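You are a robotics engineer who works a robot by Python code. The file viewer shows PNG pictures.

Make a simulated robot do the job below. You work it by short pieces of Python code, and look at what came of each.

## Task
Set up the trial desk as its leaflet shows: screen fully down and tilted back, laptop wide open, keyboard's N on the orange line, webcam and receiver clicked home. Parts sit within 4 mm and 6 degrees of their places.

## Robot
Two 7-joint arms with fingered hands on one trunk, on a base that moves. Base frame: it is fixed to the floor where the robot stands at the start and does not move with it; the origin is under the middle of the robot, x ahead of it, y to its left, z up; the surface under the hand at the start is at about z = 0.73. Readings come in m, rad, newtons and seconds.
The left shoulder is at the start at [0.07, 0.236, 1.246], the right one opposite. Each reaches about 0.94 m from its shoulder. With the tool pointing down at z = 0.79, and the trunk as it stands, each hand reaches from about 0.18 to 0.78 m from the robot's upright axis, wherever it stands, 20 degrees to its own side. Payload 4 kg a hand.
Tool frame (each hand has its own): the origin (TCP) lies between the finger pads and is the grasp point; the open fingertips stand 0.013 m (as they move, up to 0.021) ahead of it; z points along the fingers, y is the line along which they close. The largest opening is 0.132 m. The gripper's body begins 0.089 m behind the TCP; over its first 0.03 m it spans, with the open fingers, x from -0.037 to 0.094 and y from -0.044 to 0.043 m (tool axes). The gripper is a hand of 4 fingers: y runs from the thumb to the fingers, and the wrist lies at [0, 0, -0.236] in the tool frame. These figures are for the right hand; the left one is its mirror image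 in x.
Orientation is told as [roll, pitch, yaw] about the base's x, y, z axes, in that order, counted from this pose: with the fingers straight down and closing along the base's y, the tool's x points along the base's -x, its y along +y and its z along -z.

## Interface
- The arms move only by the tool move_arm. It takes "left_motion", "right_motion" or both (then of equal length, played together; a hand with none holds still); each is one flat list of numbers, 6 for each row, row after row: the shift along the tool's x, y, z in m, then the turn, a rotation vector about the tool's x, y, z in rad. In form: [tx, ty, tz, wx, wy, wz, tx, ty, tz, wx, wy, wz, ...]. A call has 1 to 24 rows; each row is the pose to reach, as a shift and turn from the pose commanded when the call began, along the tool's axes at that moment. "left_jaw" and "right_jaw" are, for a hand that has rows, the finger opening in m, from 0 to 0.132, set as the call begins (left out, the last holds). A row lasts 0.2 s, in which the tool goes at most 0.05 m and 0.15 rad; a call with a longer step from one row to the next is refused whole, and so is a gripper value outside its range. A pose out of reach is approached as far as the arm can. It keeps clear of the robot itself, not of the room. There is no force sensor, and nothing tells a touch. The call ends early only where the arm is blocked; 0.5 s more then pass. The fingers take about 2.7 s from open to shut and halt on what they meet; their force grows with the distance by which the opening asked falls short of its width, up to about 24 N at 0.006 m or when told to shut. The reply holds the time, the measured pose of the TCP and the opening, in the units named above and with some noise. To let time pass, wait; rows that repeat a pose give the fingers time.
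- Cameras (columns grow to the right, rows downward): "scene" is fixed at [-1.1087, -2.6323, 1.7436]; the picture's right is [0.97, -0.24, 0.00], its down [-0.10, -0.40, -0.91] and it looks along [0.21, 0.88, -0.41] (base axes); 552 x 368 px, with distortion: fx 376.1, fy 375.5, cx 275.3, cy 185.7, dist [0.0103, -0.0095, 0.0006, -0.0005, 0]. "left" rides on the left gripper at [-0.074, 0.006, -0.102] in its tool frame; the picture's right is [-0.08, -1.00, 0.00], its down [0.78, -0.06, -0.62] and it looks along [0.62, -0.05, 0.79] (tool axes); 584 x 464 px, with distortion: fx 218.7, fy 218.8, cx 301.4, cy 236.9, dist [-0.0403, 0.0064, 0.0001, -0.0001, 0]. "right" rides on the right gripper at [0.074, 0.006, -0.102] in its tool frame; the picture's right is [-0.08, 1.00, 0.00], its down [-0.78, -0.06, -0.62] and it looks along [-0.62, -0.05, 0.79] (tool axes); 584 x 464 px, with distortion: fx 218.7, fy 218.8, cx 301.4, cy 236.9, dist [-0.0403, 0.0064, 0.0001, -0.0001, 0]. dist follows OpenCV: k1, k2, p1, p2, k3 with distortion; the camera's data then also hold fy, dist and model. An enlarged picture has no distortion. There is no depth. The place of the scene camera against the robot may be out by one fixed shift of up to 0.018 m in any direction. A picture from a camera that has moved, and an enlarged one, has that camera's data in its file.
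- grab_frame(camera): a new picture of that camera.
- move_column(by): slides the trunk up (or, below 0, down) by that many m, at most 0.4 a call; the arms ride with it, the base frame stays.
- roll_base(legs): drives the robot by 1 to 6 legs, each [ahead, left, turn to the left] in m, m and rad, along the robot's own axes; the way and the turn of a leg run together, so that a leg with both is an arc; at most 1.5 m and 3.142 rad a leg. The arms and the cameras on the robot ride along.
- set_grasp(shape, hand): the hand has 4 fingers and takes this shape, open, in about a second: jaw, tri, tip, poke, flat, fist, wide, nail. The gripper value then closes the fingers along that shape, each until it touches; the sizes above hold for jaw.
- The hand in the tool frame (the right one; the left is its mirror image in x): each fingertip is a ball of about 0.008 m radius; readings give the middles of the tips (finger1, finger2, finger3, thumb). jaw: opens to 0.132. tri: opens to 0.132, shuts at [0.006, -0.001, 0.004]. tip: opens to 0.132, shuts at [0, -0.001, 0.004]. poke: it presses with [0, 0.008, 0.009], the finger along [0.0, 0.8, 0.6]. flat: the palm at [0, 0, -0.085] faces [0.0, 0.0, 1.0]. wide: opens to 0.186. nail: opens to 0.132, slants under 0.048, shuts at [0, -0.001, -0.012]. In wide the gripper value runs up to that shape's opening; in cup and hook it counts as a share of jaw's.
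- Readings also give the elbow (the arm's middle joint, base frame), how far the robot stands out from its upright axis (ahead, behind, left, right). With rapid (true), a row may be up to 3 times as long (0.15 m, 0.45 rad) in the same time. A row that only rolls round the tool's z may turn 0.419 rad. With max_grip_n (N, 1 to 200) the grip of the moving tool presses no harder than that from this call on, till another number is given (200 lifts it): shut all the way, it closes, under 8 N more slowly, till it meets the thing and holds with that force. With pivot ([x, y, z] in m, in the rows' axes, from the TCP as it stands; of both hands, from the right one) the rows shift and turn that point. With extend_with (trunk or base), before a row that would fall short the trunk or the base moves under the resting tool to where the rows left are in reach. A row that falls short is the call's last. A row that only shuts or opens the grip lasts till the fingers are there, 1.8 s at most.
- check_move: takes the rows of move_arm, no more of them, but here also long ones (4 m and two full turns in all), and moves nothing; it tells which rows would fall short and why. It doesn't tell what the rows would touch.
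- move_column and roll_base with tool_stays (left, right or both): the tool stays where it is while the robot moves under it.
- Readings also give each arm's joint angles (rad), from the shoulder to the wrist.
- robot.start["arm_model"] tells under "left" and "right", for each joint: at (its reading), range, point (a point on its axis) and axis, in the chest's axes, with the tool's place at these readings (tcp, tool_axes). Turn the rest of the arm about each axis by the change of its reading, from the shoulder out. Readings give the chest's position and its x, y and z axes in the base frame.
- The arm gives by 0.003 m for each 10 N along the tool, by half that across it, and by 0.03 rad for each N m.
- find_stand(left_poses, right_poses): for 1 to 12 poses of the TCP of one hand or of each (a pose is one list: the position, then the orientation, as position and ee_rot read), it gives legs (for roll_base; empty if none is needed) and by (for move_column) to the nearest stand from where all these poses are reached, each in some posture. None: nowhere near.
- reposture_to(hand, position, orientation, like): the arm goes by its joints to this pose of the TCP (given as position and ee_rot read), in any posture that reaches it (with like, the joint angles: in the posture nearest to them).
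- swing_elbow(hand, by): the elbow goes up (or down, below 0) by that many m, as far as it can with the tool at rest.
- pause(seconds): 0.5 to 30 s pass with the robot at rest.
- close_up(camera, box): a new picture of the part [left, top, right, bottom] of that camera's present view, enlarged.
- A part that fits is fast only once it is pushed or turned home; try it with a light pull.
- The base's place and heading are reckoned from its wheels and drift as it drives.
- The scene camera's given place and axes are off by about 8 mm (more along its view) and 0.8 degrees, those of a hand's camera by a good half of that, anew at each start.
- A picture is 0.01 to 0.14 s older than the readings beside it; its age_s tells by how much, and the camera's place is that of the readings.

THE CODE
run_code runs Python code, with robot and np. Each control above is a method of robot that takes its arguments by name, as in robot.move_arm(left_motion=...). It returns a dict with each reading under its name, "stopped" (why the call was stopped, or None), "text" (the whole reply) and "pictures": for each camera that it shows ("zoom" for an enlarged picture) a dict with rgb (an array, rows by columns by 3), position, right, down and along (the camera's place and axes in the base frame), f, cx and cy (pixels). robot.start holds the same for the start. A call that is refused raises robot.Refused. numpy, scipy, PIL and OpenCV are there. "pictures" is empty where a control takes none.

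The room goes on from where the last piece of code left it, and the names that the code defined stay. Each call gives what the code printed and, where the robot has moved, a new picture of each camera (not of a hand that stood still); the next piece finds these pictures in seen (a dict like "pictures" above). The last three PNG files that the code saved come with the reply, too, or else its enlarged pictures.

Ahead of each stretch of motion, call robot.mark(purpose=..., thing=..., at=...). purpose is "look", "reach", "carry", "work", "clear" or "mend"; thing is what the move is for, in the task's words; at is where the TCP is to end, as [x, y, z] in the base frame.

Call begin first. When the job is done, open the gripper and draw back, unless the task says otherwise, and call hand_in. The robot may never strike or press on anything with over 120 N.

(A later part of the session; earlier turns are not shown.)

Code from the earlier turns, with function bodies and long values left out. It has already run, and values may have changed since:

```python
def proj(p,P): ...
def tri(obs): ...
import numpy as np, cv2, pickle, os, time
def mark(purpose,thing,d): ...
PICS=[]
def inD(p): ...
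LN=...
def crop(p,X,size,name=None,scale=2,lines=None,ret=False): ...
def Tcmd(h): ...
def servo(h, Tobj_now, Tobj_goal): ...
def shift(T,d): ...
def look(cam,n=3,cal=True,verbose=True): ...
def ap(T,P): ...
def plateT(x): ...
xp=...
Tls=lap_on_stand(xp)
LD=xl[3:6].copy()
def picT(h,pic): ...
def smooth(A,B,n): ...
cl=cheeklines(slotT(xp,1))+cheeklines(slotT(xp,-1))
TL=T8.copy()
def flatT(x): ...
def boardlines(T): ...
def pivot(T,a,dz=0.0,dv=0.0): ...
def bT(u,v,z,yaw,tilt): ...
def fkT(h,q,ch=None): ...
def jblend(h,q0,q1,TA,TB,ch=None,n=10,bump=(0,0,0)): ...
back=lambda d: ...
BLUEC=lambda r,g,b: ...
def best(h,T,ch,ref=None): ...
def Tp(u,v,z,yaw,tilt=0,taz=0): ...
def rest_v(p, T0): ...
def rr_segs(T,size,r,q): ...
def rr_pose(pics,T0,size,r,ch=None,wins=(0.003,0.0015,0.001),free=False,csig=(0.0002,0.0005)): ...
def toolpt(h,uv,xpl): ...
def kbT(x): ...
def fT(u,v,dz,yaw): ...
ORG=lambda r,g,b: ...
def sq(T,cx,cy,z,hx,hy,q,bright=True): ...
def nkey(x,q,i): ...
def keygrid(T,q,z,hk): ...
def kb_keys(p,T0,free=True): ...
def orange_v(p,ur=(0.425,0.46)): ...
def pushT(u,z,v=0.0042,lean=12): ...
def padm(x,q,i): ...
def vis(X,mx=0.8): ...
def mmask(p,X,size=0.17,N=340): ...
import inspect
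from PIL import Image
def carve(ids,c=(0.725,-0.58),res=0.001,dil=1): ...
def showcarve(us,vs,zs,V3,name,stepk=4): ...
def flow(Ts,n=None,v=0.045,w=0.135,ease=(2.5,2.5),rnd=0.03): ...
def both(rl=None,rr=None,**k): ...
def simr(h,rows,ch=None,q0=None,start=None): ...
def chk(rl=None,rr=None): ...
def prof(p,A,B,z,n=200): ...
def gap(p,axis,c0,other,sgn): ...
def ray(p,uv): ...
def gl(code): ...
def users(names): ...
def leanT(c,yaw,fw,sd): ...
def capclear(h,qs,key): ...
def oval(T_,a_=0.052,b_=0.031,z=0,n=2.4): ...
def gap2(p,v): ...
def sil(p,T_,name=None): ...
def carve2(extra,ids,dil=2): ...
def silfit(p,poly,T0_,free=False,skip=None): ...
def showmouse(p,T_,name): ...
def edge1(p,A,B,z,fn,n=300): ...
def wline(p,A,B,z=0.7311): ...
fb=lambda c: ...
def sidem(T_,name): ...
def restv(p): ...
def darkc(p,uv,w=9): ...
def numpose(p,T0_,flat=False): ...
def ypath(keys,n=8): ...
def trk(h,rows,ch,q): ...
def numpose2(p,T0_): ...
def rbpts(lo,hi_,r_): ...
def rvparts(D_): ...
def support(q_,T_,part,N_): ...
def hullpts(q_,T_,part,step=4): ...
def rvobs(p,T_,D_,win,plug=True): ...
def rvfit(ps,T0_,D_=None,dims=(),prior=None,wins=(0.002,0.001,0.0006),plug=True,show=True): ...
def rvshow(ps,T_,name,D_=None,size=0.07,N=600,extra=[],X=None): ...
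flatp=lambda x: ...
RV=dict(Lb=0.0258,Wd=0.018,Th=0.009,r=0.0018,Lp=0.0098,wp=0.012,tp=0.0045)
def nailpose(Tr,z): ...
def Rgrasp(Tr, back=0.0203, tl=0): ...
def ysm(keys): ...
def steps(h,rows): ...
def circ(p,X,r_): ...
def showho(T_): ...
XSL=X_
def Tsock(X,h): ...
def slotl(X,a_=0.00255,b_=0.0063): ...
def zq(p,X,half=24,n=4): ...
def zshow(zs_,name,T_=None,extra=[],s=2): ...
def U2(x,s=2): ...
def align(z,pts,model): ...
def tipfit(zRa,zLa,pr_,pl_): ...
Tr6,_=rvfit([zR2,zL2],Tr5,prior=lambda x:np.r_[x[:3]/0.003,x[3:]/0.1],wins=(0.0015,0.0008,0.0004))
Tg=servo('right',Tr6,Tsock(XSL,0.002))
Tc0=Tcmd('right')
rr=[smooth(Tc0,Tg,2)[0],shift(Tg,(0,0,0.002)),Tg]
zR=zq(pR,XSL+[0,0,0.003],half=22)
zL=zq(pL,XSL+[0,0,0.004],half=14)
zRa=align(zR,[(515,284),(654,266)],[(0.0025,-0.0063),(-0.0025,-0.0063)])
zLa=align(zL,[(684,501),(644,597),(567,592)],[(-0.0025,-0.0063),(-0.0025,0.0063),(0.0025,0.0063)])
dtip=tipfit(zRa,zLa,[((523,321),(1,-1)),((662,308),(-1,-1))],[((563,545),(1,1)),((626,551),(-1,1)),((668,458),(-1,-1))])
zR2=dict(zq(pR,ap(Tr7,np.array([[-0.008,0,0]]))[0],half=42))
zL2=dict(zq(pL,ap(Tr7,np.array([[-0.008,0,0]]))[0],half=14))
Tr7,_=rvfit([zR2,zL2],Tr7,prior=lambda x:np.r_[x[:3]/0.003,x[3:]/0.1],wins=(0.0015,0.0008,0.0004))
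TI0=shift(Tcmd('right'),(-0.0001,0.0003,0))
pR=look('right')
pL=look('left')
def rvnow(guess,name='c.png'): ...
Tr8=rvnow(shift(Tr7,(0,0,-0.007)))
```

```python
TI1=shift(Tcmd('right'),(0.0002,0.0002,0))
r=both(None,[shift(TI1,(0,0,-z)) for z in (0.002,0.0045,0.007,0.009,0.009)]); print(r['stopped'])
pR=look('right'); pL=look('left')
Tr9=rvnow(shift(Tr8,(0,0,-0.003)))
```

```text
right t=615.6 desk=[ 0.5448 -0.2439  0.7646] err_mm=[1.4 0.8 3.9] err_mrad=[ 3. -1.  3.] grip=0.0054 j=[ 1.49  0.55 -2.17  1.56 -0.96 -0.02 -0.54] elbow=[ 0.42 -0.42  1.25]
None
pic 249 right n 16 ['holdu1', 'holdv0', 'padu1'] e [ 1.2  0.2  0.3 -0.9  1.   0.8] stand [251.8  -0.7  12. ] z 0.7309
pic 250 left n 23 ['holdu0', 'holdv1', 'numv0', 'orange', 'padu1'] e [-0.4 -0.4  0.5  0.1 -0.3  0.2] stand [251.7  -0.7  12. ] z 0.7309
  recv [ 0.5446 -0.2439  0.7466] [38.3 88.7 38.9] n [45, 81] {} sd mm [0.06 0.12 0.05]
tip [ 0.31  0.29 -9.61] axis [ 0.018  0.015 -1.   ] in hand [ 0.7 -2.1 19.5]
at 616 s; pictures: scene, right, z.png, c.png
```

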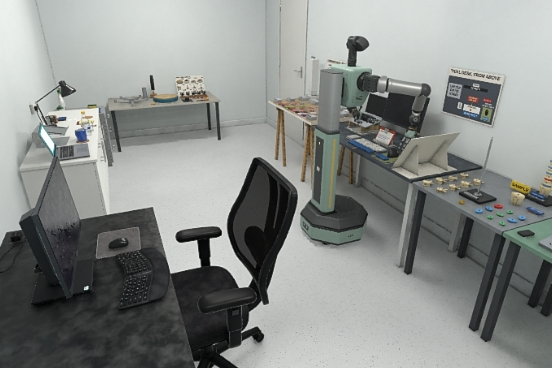

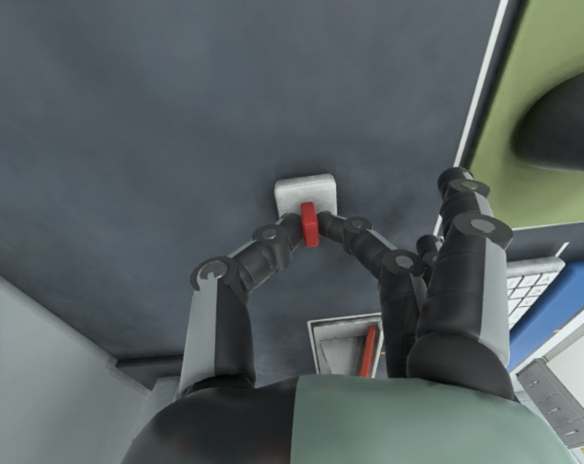

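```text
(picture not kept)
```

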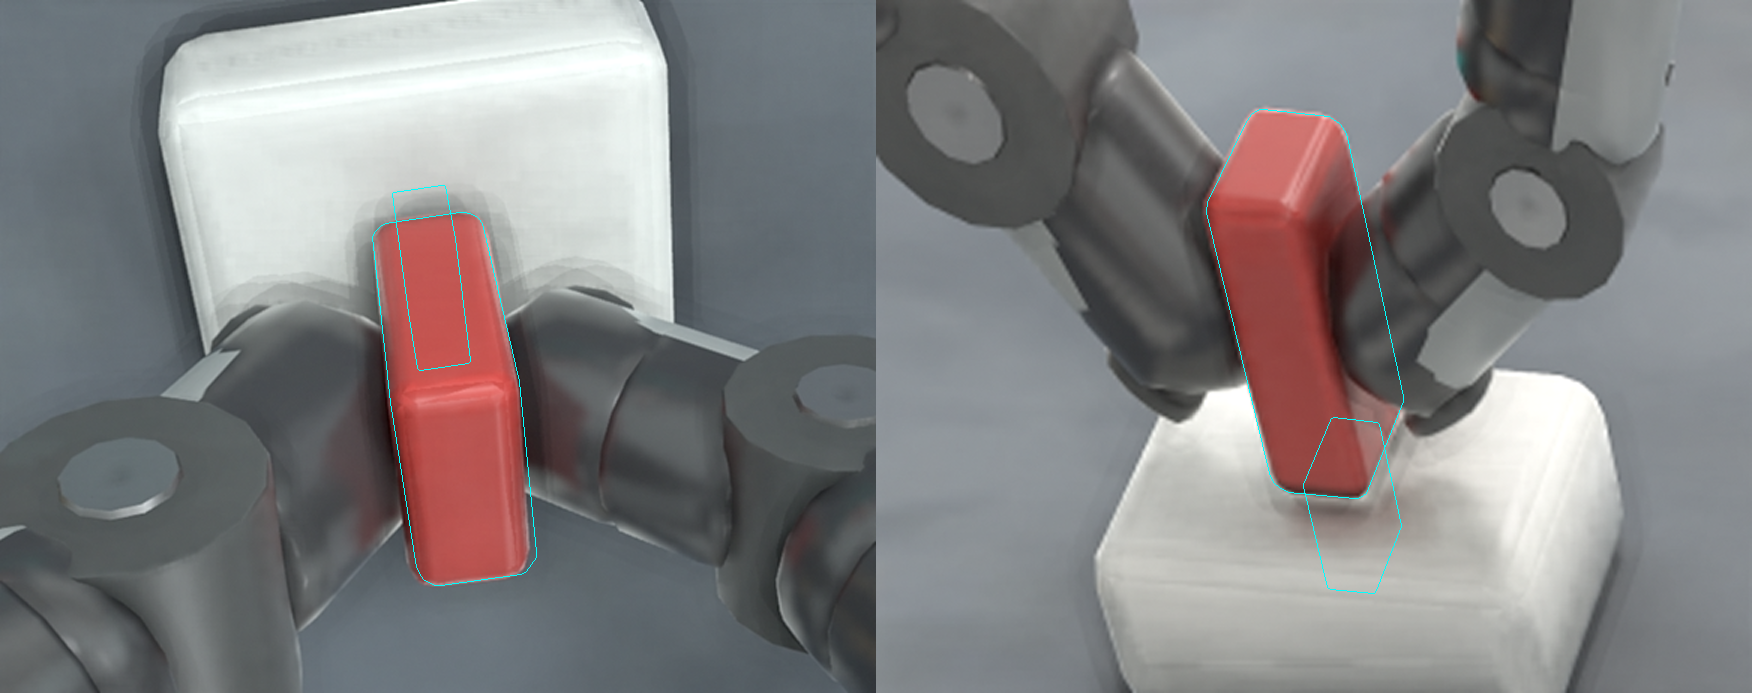

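```python
TI2=Tcmd('right')
r=both(None,[shift(TI2,(0,0,z)) for z in (0.003,0.0055,0.0072,0.0072)])
pR=look('right'); pL=look('left')
Tr10=rvnow(Tr9)
```

```text
right t=616.5 desk=[ 0.5436 -0.2443  0.7658] err_mm=[ 0.4  0.1 -2.1] err_mrad=[3. 2. 2.] grip=0.0049 j=[ 1.5   0.56 -2.17  1.57 -0.96 -0.02 -0.53] elbow=[ 0.42 -0.42  1.25]
pic 251 right n 17 ['holdu1', 'holdv0', 'padu1'] e [ 0.4 -0.4 -0.1  0.3  0.3 -0.9] stand [251.7  -0.7  12. ] z 0.7309
pic 252 left n 23 ['holdu0', 'holdv1', 'numv0', 'orange', 'padu1'] e [-0.3 -0.4  0.4  0.1 -0.3  0.1] stand [251.7  -0.7  12. ] z 0.7309
  recv [ 0.5446 -0.2439  0.7465] [25.9 88.9 26.5] n [46, 83] {} sd mm [0.06 0.13 0.08]
tip [ 0.3   0.28 -9.68] axis [ 0.018  0.009 -1.   ] in hand [ 0.4 -2.4 21. ]
at 617 s; pictures: scene, z.png, c.png
```

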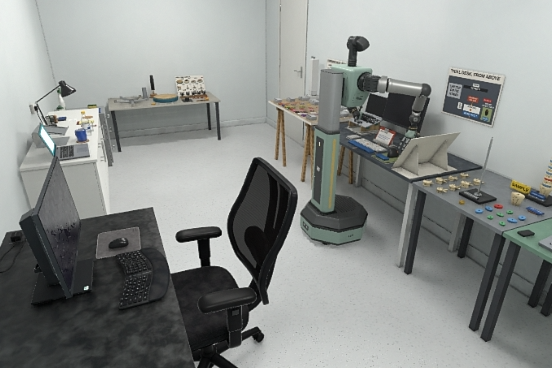

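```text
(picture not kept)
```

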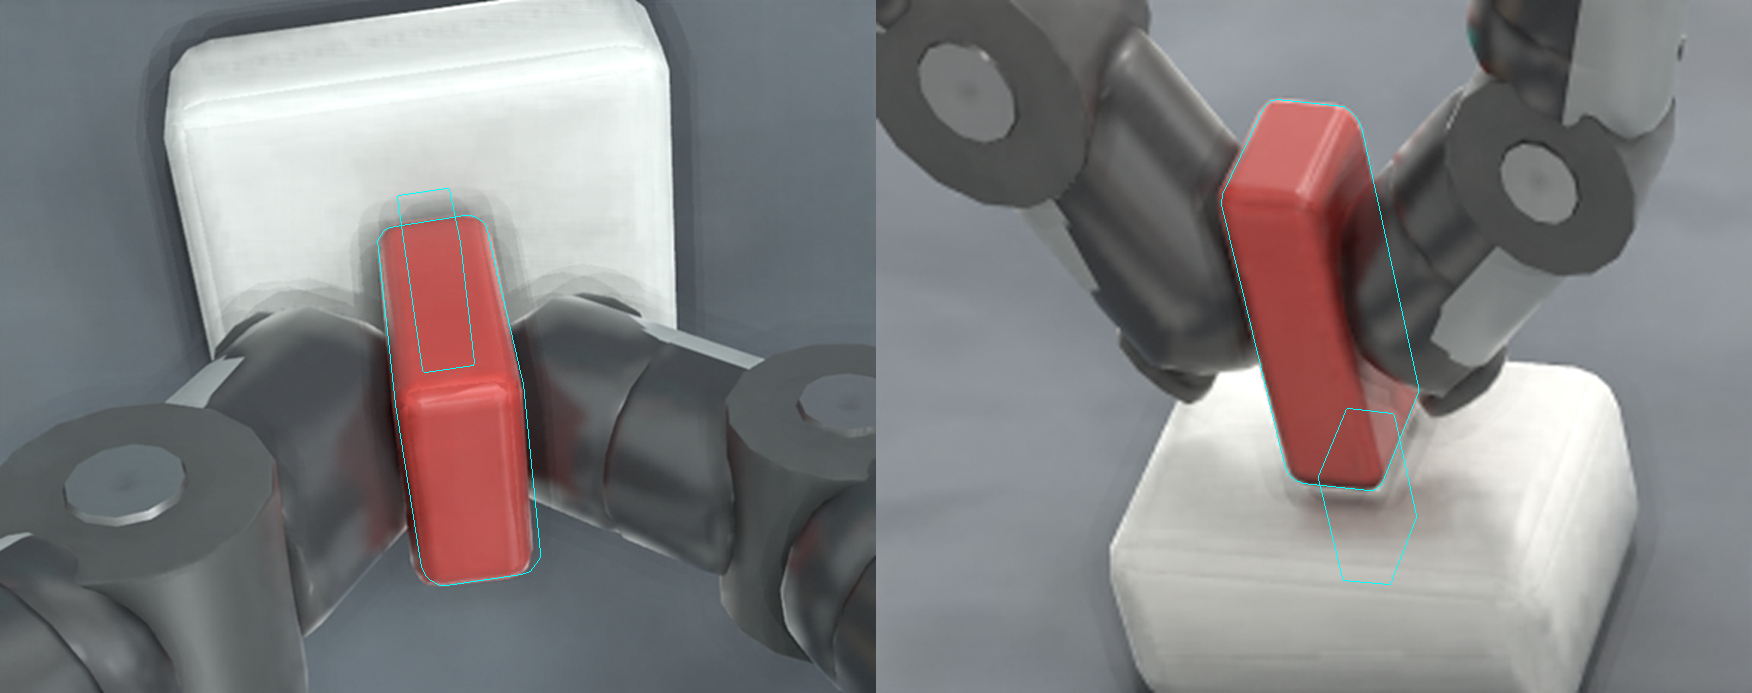

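```python
TI3=Tcmd('right')
r=both(None,[shift(TI3,(0,0,0.0014))]*2)
pR=look('right'); pL=look('left')
Tr11=rvnow(Tr10)
```

```text
right t=617.0 desk=[ 0.5436 -0.2444  0.766 ] err_mm=[ 0.4 -0.  -3.3] err_mrad=[3. 2. 2.] grip=0.0045 j=[ 1.5   0.56 -2.17  1.57 -0.96 -0.02 -0.53] elbow=[ 0.42 -0.42  1.25]
pic 253 right n 17 ['holdu1', 'holdv0', 'padu1'] e [ 0.3 -0.4 -0.1  0.2  0.2 -1. ] stand [251.7  -0.8  12. ] z 0.7309
pic 254 left n 22 ['holdu0', 'holdv1', 'numv0', 'orange', 'padu1'] e [-0.3 -0.4  0.3  0.1 -0.3  0. ] stand [251.7  -0.8  12. ] z 0.7309
  recv [ 0.5446 -0.2439  0.7464] [23.6 89.  24.3] n [46, 81] {} sd mm [0.06 0.12 0.05]
tip [ 0.26  0.24 -9.73] axis [ 0.016  0.007 -1.   ] in hand [ 0.3 -2.3 21.3]
at 617 s; pictures: scene, z.png, c.png
```

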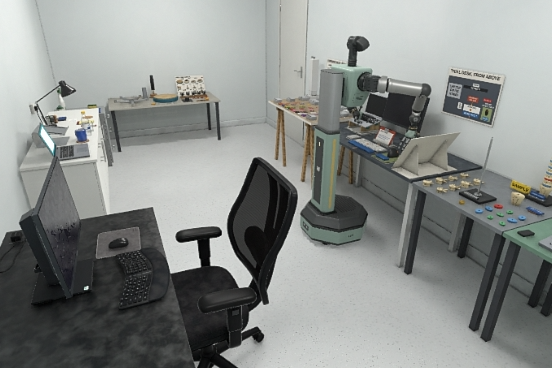

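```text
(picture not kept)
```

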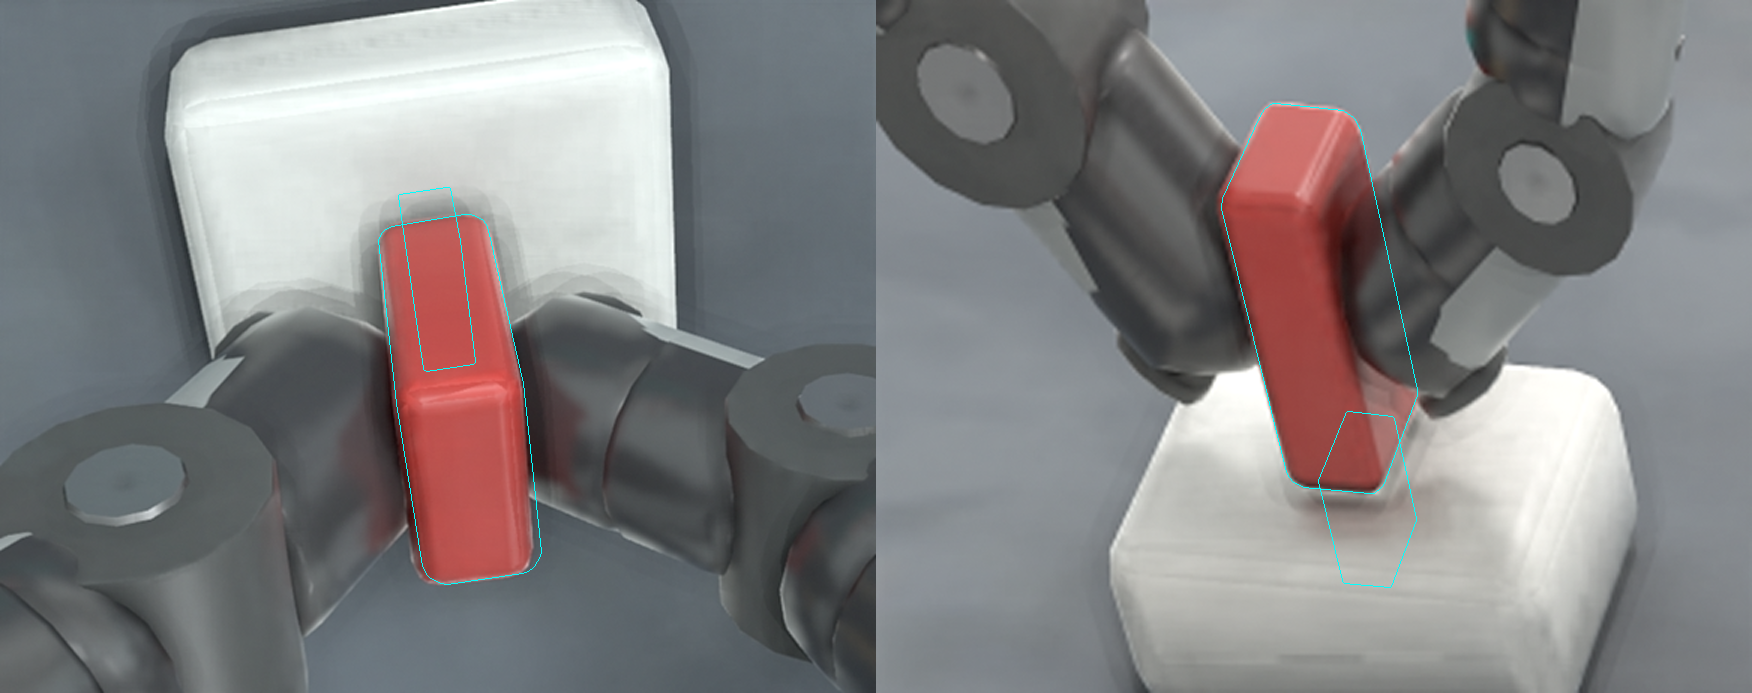

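```python
print(np.round(TL,4)); print(np.round(Tls,4)); print(LD); print(np.round(plateT(xp),4)); print(type(cl),len(cl), {k:LN[k] for k in LN if k.startswith('stand')})
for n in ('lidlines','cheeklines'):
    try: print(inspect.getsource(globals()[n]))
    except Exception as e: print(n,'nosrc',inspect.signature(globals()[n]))
for i,nm in ((241,'a.png'),(199,'b.png'),(197,'c.png')):
    print(i,np.round(inD(PICS[i])['position'],3)); crop(PICS[i],(0.50,0.417,0.79),0.36,nm,1300)
```

```text
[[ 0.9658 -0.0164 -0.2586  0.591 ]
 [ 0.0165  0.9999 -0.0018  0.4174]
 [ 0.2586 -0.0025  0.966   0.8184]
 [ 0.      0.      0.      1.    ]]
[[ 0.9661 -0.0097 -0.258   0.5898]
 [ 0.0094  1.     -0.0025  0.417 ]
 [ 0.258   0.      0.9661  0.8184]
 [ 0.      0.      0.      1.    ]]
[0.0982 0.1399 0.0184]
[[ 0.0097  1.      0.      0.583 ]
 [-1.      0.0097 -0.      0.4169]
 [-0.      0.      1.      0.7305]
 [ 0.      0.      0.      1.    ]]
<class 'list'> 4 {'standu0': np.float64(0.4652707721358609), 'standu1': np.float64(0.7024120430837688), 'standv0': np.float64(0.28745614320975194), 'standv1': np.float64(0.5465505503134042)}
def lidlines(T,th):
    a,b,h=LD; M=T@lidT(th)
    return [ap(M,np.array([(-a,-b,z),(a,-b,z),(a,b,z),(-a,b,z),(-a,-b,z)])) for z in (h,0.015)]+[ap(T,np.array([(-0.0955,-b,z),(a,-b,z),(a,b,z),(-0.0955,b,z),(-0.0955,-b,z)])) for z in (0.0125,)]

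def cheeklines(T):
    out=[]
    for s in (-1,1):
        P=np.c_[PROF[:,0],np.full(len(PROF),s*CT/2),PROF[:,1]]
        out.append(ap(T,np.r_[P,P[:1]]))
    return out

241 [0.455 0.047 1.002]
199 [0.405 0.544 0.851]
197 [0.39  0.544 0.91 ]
at 617 s; pictures: a.png, b.png, c.png
```

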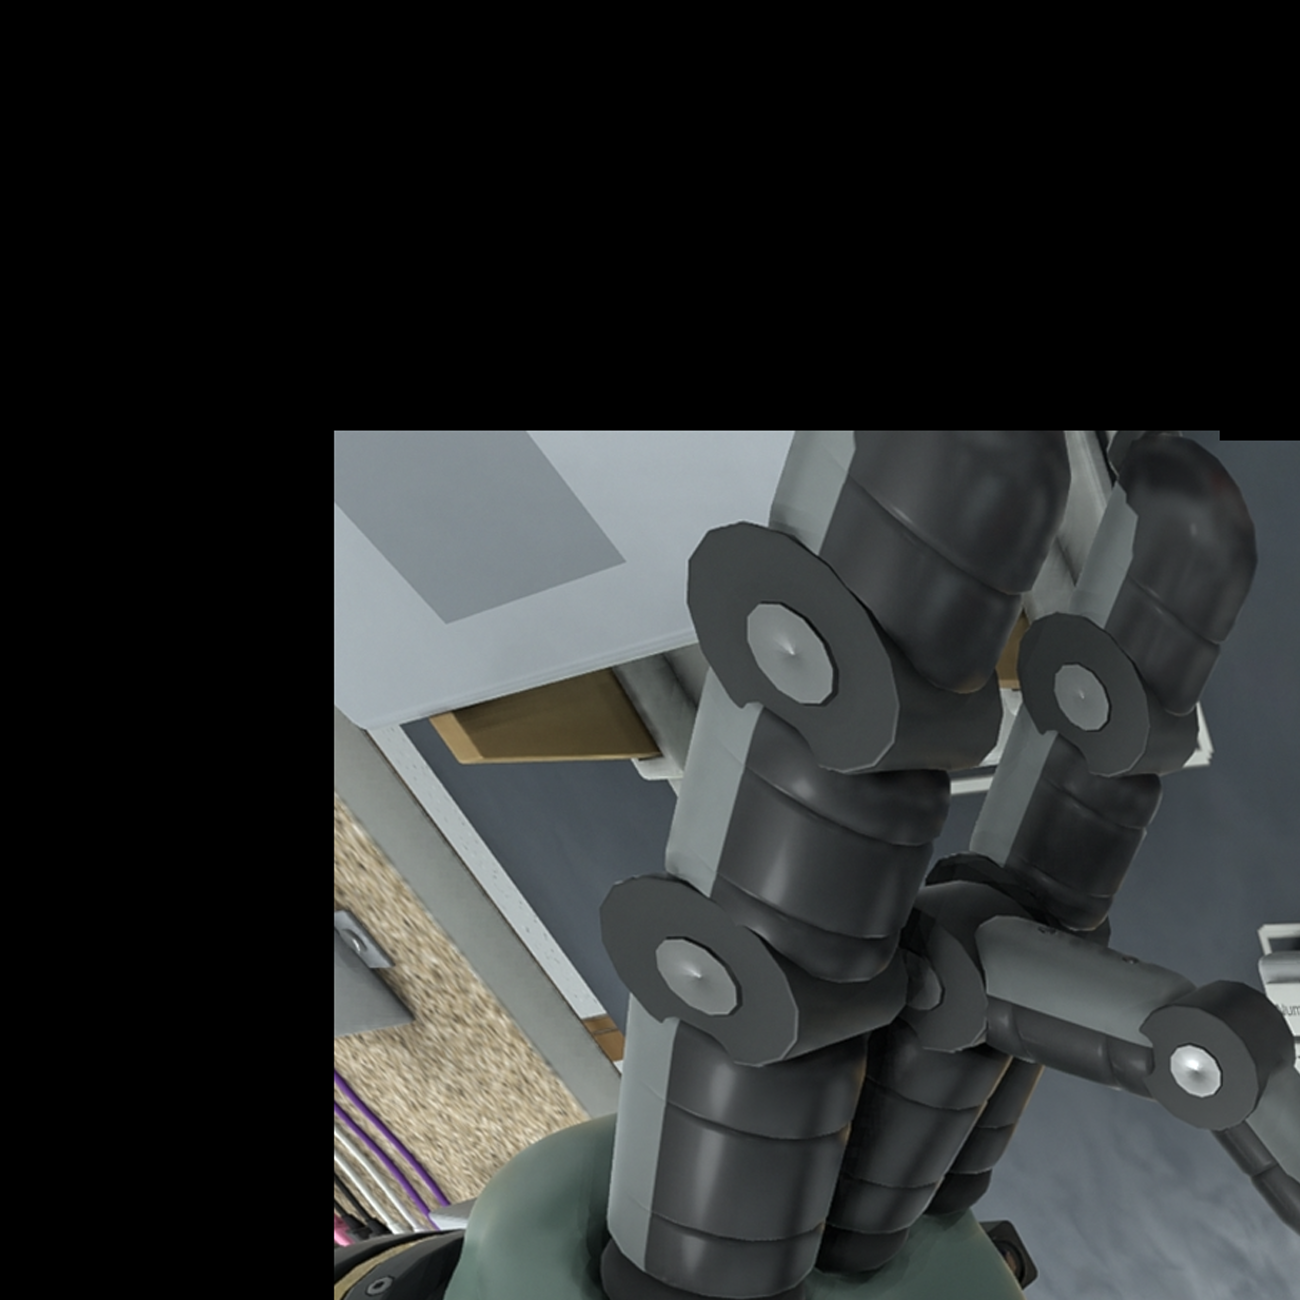

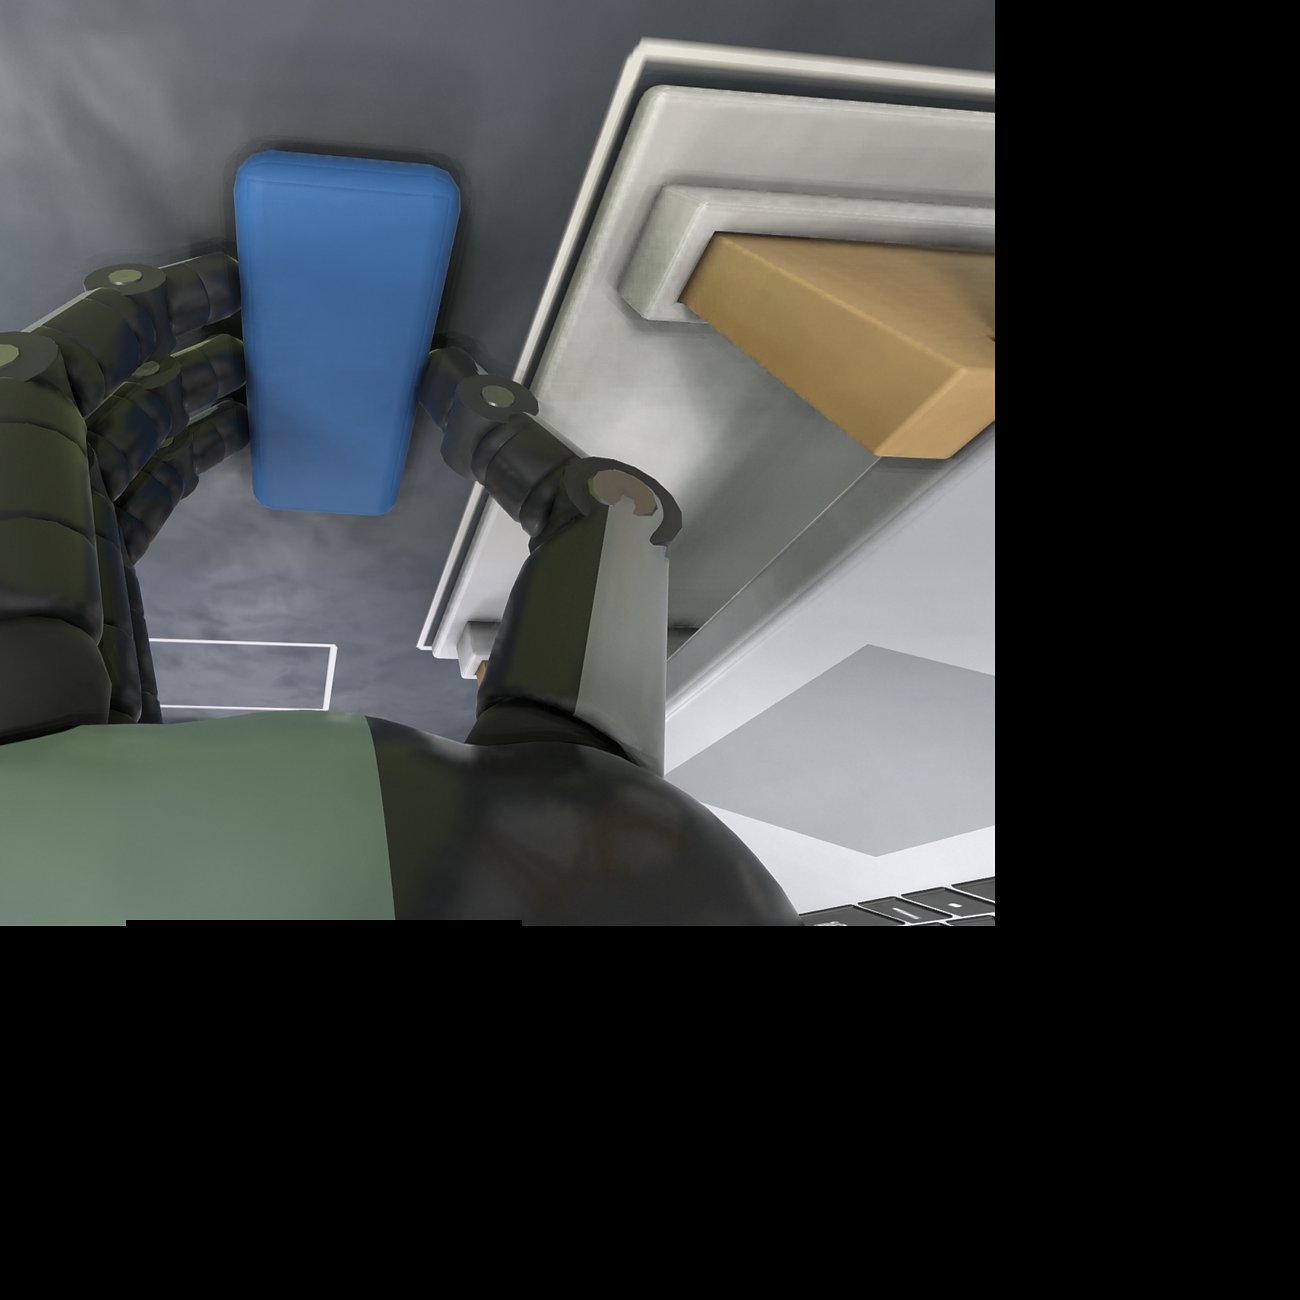

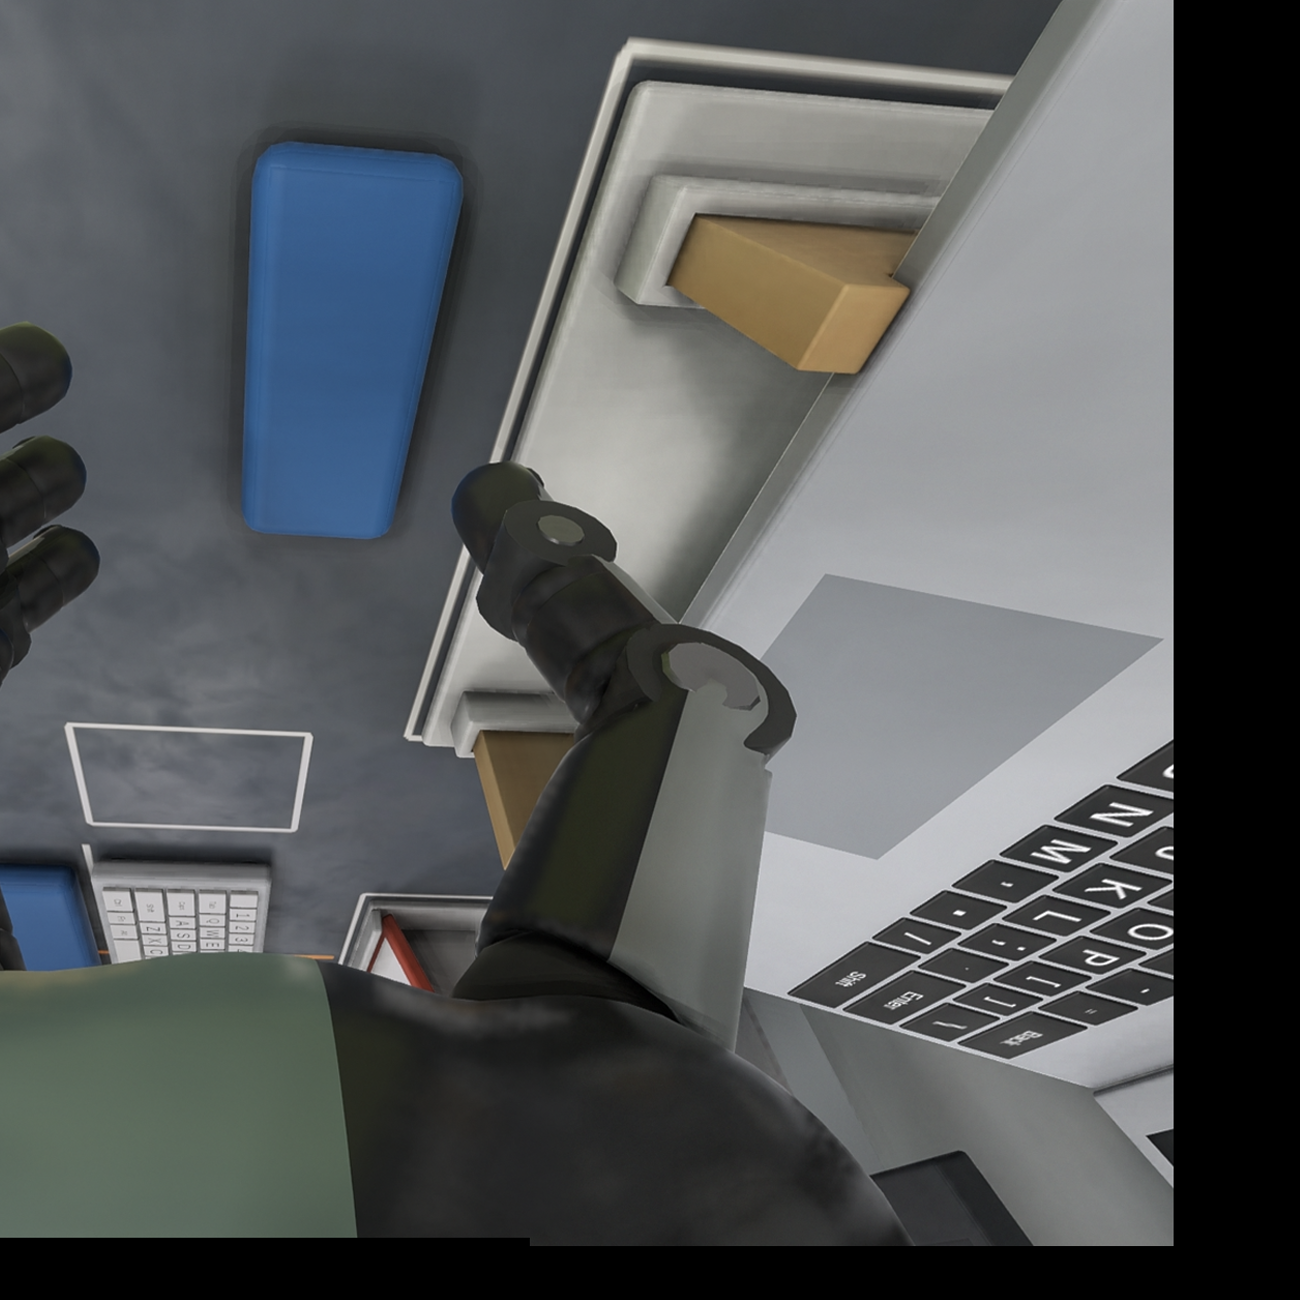

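```python
C_={i:crop(PICS[i],(0.50,0.417,0.79),0.36,None,1300) for i in (241,199,197)}; q236=inD(PICS[236])
FL_,e1=tri([(C_[197],(826,574)),(C_[199],(869,644)),(C_[241],(445,623)),(q236,(148,150))]); print('front left',np.round(FL_,4),np.round(e1,4))
BR_,e2=tri([(C_[197],(876,859)),(C_[199],(876,857))]); print('back right',np.round(BR_,4),np.round(e2,4))
Ti=np.linalg.inv(TL); hz=ap(Ti,FL_[None])[0]; print('in laptop frame',np.round(hz,4))
def onlap(q_,uv,z):
    d=ray(q_,uv); o_=ap(Ti,q_['position'][None])[0]; d=Ti[:3,:3]@d; return o_+d*(z-o_[2])/d[2]
for z in (hz[2],):
    for nm,q_,uv in (('197 FL',C_[197],(826,574)),('197 BL',C_[197],(1164,638)),('197 BR',C_[197],(876,859)),('199 FL',C_[199],(869,644)),('199 BR',C_[199],(876,857)),('241 FL',C_[241],(445,623)),('241 FR',C_[241],(626,561)),('236 FL',q236,(148,150)),('236 FR',q236,(267,117))):
        X=onlap(q_,uv,z); print(nm,np.round(X,4),np.round(ap(TL,X[None])[0],4))
def ov(p,X,size,N,lines,name):
    o=crop(p,X,size,None,N); im=np.ascontiguousarray(np.clip((np.asarray(o['rgb'])/255.)**0.8*255,0,255).astype(np.uint8))
    for l in lines:
        l=np.array(l); l=np.concatenate([np.linspace(a_,b_,8) for a_,b_ in zip(l[:-1],l[1:])]); cv2.polylines(im,[np.round(proj(o,l)).astype(np.int32)],False,(255,0,255),1)
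    Image.fromarray(im).save(name); return o
a_,b_,h_=LD; base_l=[ap(TL,np.array([(-0.0955,-b_,z),(a_,-b_,z),(a_,b_,z),(-0.0955,b_,z),(-0.0955,-b_,z)])) for z in (hz[2],0.001)]
o236=ov(PICS[236],(0.49,0.39,0.79),0.30,1400,base_l+cl,'a.png'); ov(PICS[230],(0.58,0.52,0.79),0.3,1200,base_l+cl,'b.png'); ov(PICS[205],(0.58,0.30,0.80),0.25,1200,base_l+cl,'c.png')
```

```text
front left [0.5092 0.463  0.8095] [0.0001 0.0001 0.0001 0.0001]
back right [0.5671 0.3753 0.8255] [0.0001 0.0001]
in laptop frame [-0.0806  0.047   0.0124]
197 FL [-0.0806  0.047   0.0124] [0.5091 0.463  0.8095]
197 BL [-0.0211  0.0472  0.0124] [0.5667 0.4642 0.8249]
197 BR [-0.0213 -0.0427  0.0124] [0.5679 0.3744 0.825 ]
199 FL [-0.0805  0.0469  0.0124] [0.5093 0.463  0.8095]
199 BR [-0.0205 -0.0433  0.0124] [0.5687 0.3738 0.8253]
241 FL [-0.0804  0.0468  0.0124] [0.5093 0.4629 0.8095]
241 FR [-0.0807 -0.0432  0.0124] [0.5106 0.3729 0.8097]
236 FL [-0.0807  0.0471  0.0124] [0.5091 0.4631 0.8095]
236 FR [-0.0813 -0.0419  0.0124] [0.5099 0.3741 0.8095]
at 617 s; pictures: a.png, b.png, c.png
```

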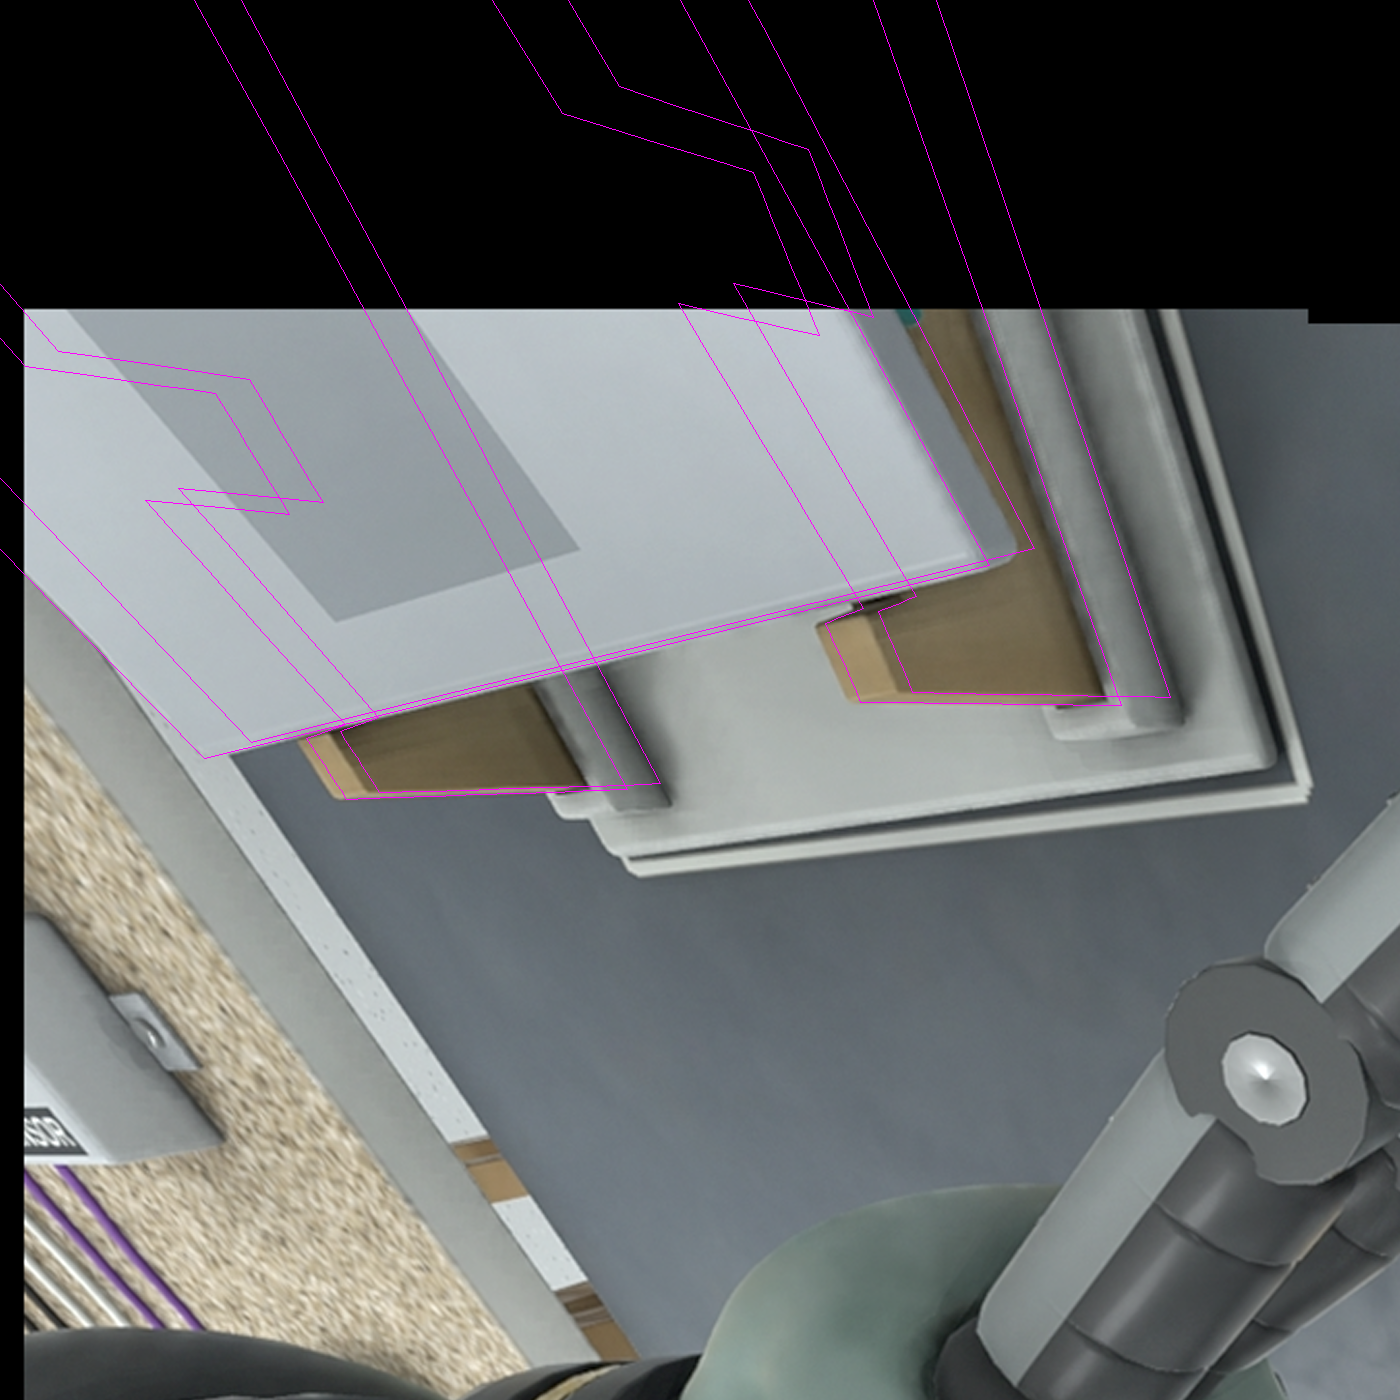

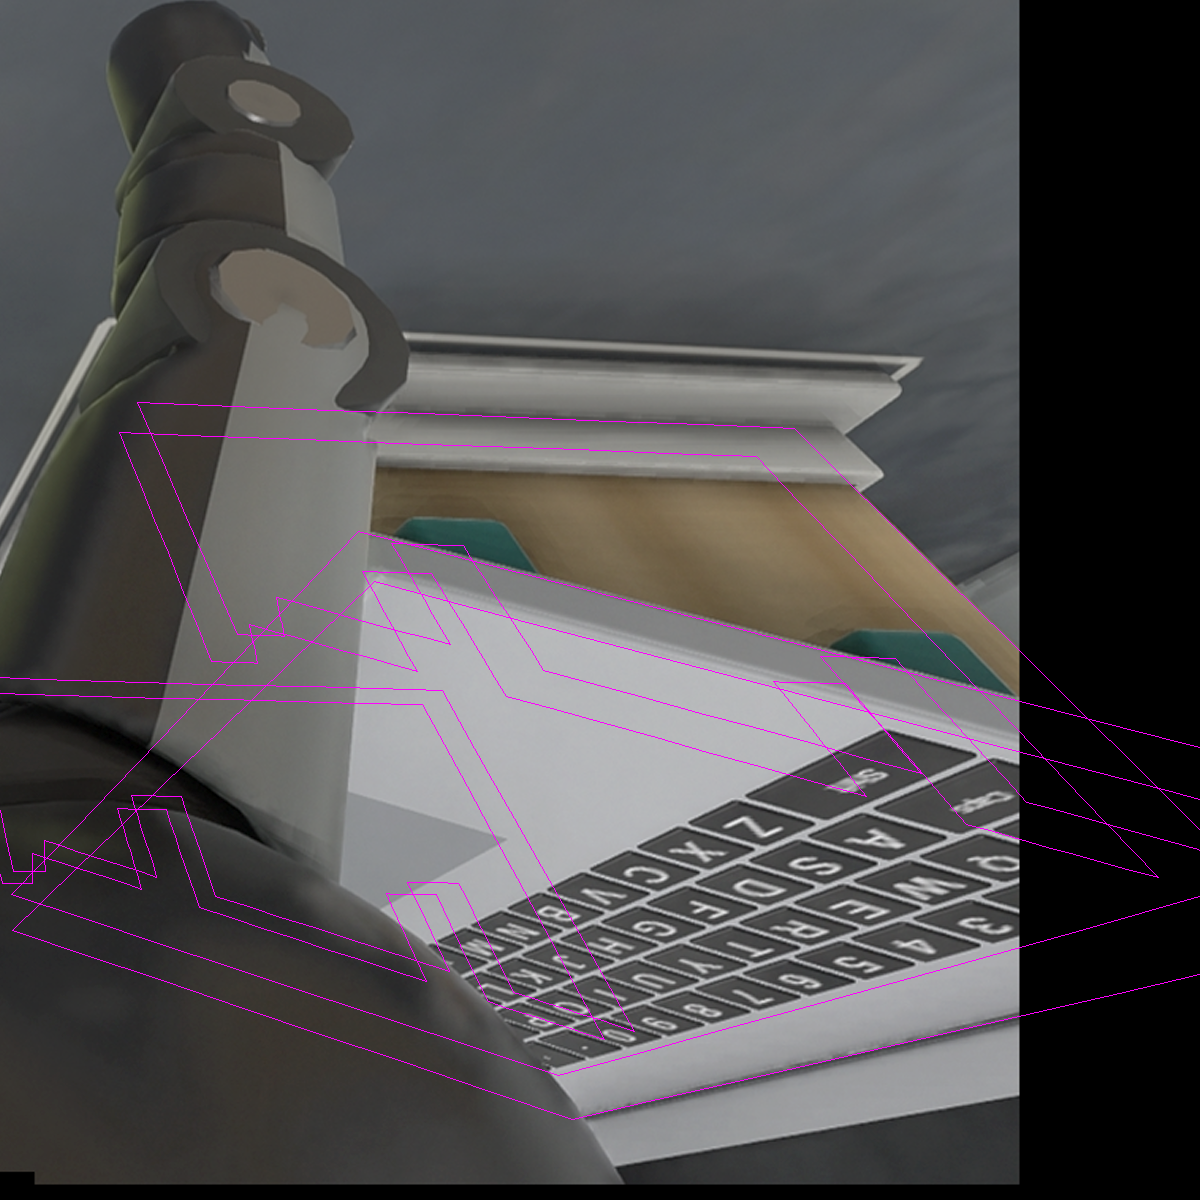

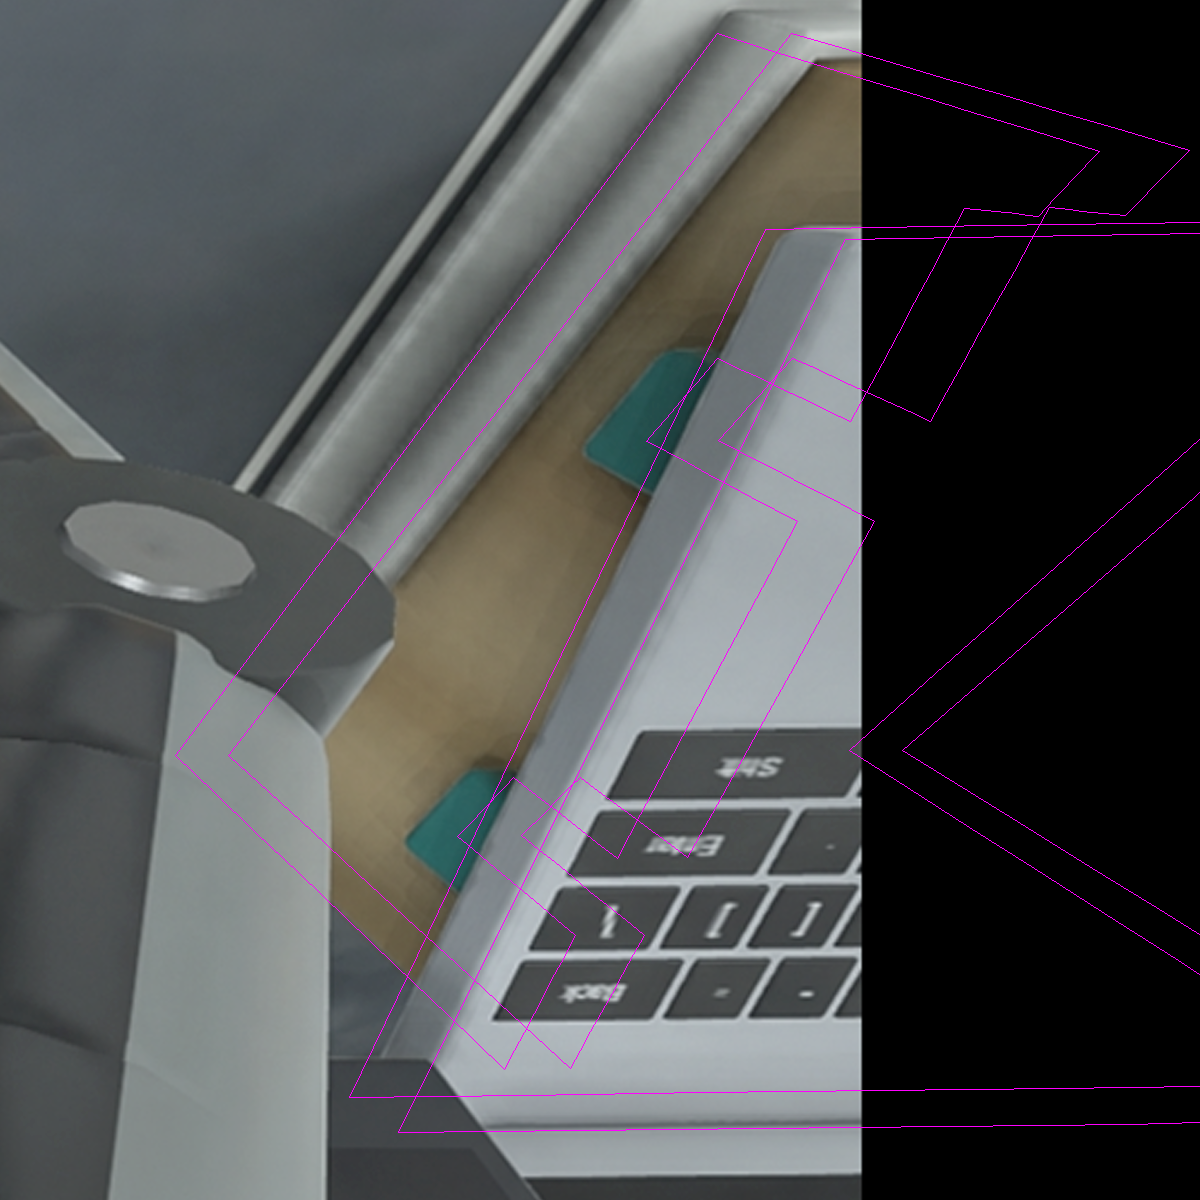

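```python
for nm,q_,pts in (('197 bottom',C_[197],((1062,0),(915,232),(832,374),(682,618))),('199 bottom',C_[199],((880,457),(780,552),(668,660))),('236 front',o236,((240,752),(540,680),(800,615),(980,570)))):
    for z in (0.0005,0.011) if '236' in nm else (0.0005,): print(nm,z,[np.round(onlap(q_,uv,z)[:2],4).tolist() for uv in pts])
for nm,obs_ in (('L hook front-left',[(C_[197],(847,284)),(C_[199],(963,366)),(o236,(335,797))]),('L hook front-right',[(C_[197],(797,368)),(C_[199],(877,456)),(o236,(368,795))]),('L hook back-right',[(C_[197],(857,372)),(C_[199],(947,459)),(o236,(333,733))])):
    X,e=tri(obs_); print(nm,np.round(X,4),np.round(ap(Ti,X[None])[0],4),np.round(e,4))
    zh=ap(Ti,X[None])[0][2]
for uv in ((817,628),(866,612),(902,697),(850,700)): print('R hook',uv,np.round(onlap(o236,uv,zh),4),np.round(ap(TL,onlap(o236,uv,zh)[None])[0],4))
print([np.round(ap(Ti,l[:6]),4).tolist() for l in cl[:1]])
ims=[]
for i,X in ((236,(0.492,0.335,0.795)),(238,(0.492,0.335,0.795)),(197,(0.49,0.499,0.795)),(229,(0.492,0.335,0.795))):
    o=crop(PICS[i],X,0.05,None,450); ims.append(cv2.resize(np.clip((np.asarray(o['rgb'])/255.)**0.7*255,0,255).astype(np.uint8),(450,450)))
Image.fromarray(np.hstack(ims)).save('a.png')
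```

```text
197 bottom 0.0005 [[-0.0946, 0.1395], [-0.0953, 0.1094], [-0.0947, 0.0842], [-0.0947, 0.018]]
199 bottom 0.0005 [[-0.094, 0.08], [-0.094, 0.0533], [-0.0938, 0.0057]]
236 front 0.0005 [[-0.0968, 0.1496], [-0.0969, 0.0166], [-0.0967, -0.0728], [-0.0966, -0.1242]]
236 front 0.011 [[-0.0961, 0.1262], [-0.0963, -0.001], [-0.096, -0.0866], [-0.0959, -0.1358]]
L hook front-left [0.4831 0.5183 0.8026] [-0.1067  0.1027  0.0125] [0.0001 0.0001 0.0003]
L hook front-right [0.4826 0.5039 0.8032] [-0.1072  0.0883  0.0132] [0.0002 0.0005 0.0006]
L hook back-right [0.4942 0.5036 0.8026] [-0.0962  0.0878  0.0096] [0.0004 0.0005 0.0007]
R hook (817, 628) [-0.0983 -0.0869  0.0096] [0.495  0.3289 0.8025]
R hook (866, 612) [-0.0977 -0.1017  0.0096] [0.4958 0.3142 0.8027]
R hook (902, 697) [-0.1097 -0.0975  0.0096] [0.4842 0.3181 0.7995]
R hook (850, 700) [-0.1087 -0.0834  0.0096] [0.4849 0.3322 0.7998]
[[[-0.1244, 0.0878, -0.0513], [0.0679, 0.0865, -0.1028], [0.0948, 0.0862, -0.0021], [0.0585, 0.0865, -0.0021], [0.0508, 0.0865, -0.0309], [0.0323, 0.0867, -0.0259]]]
at 617 s; pictures: a.png
```

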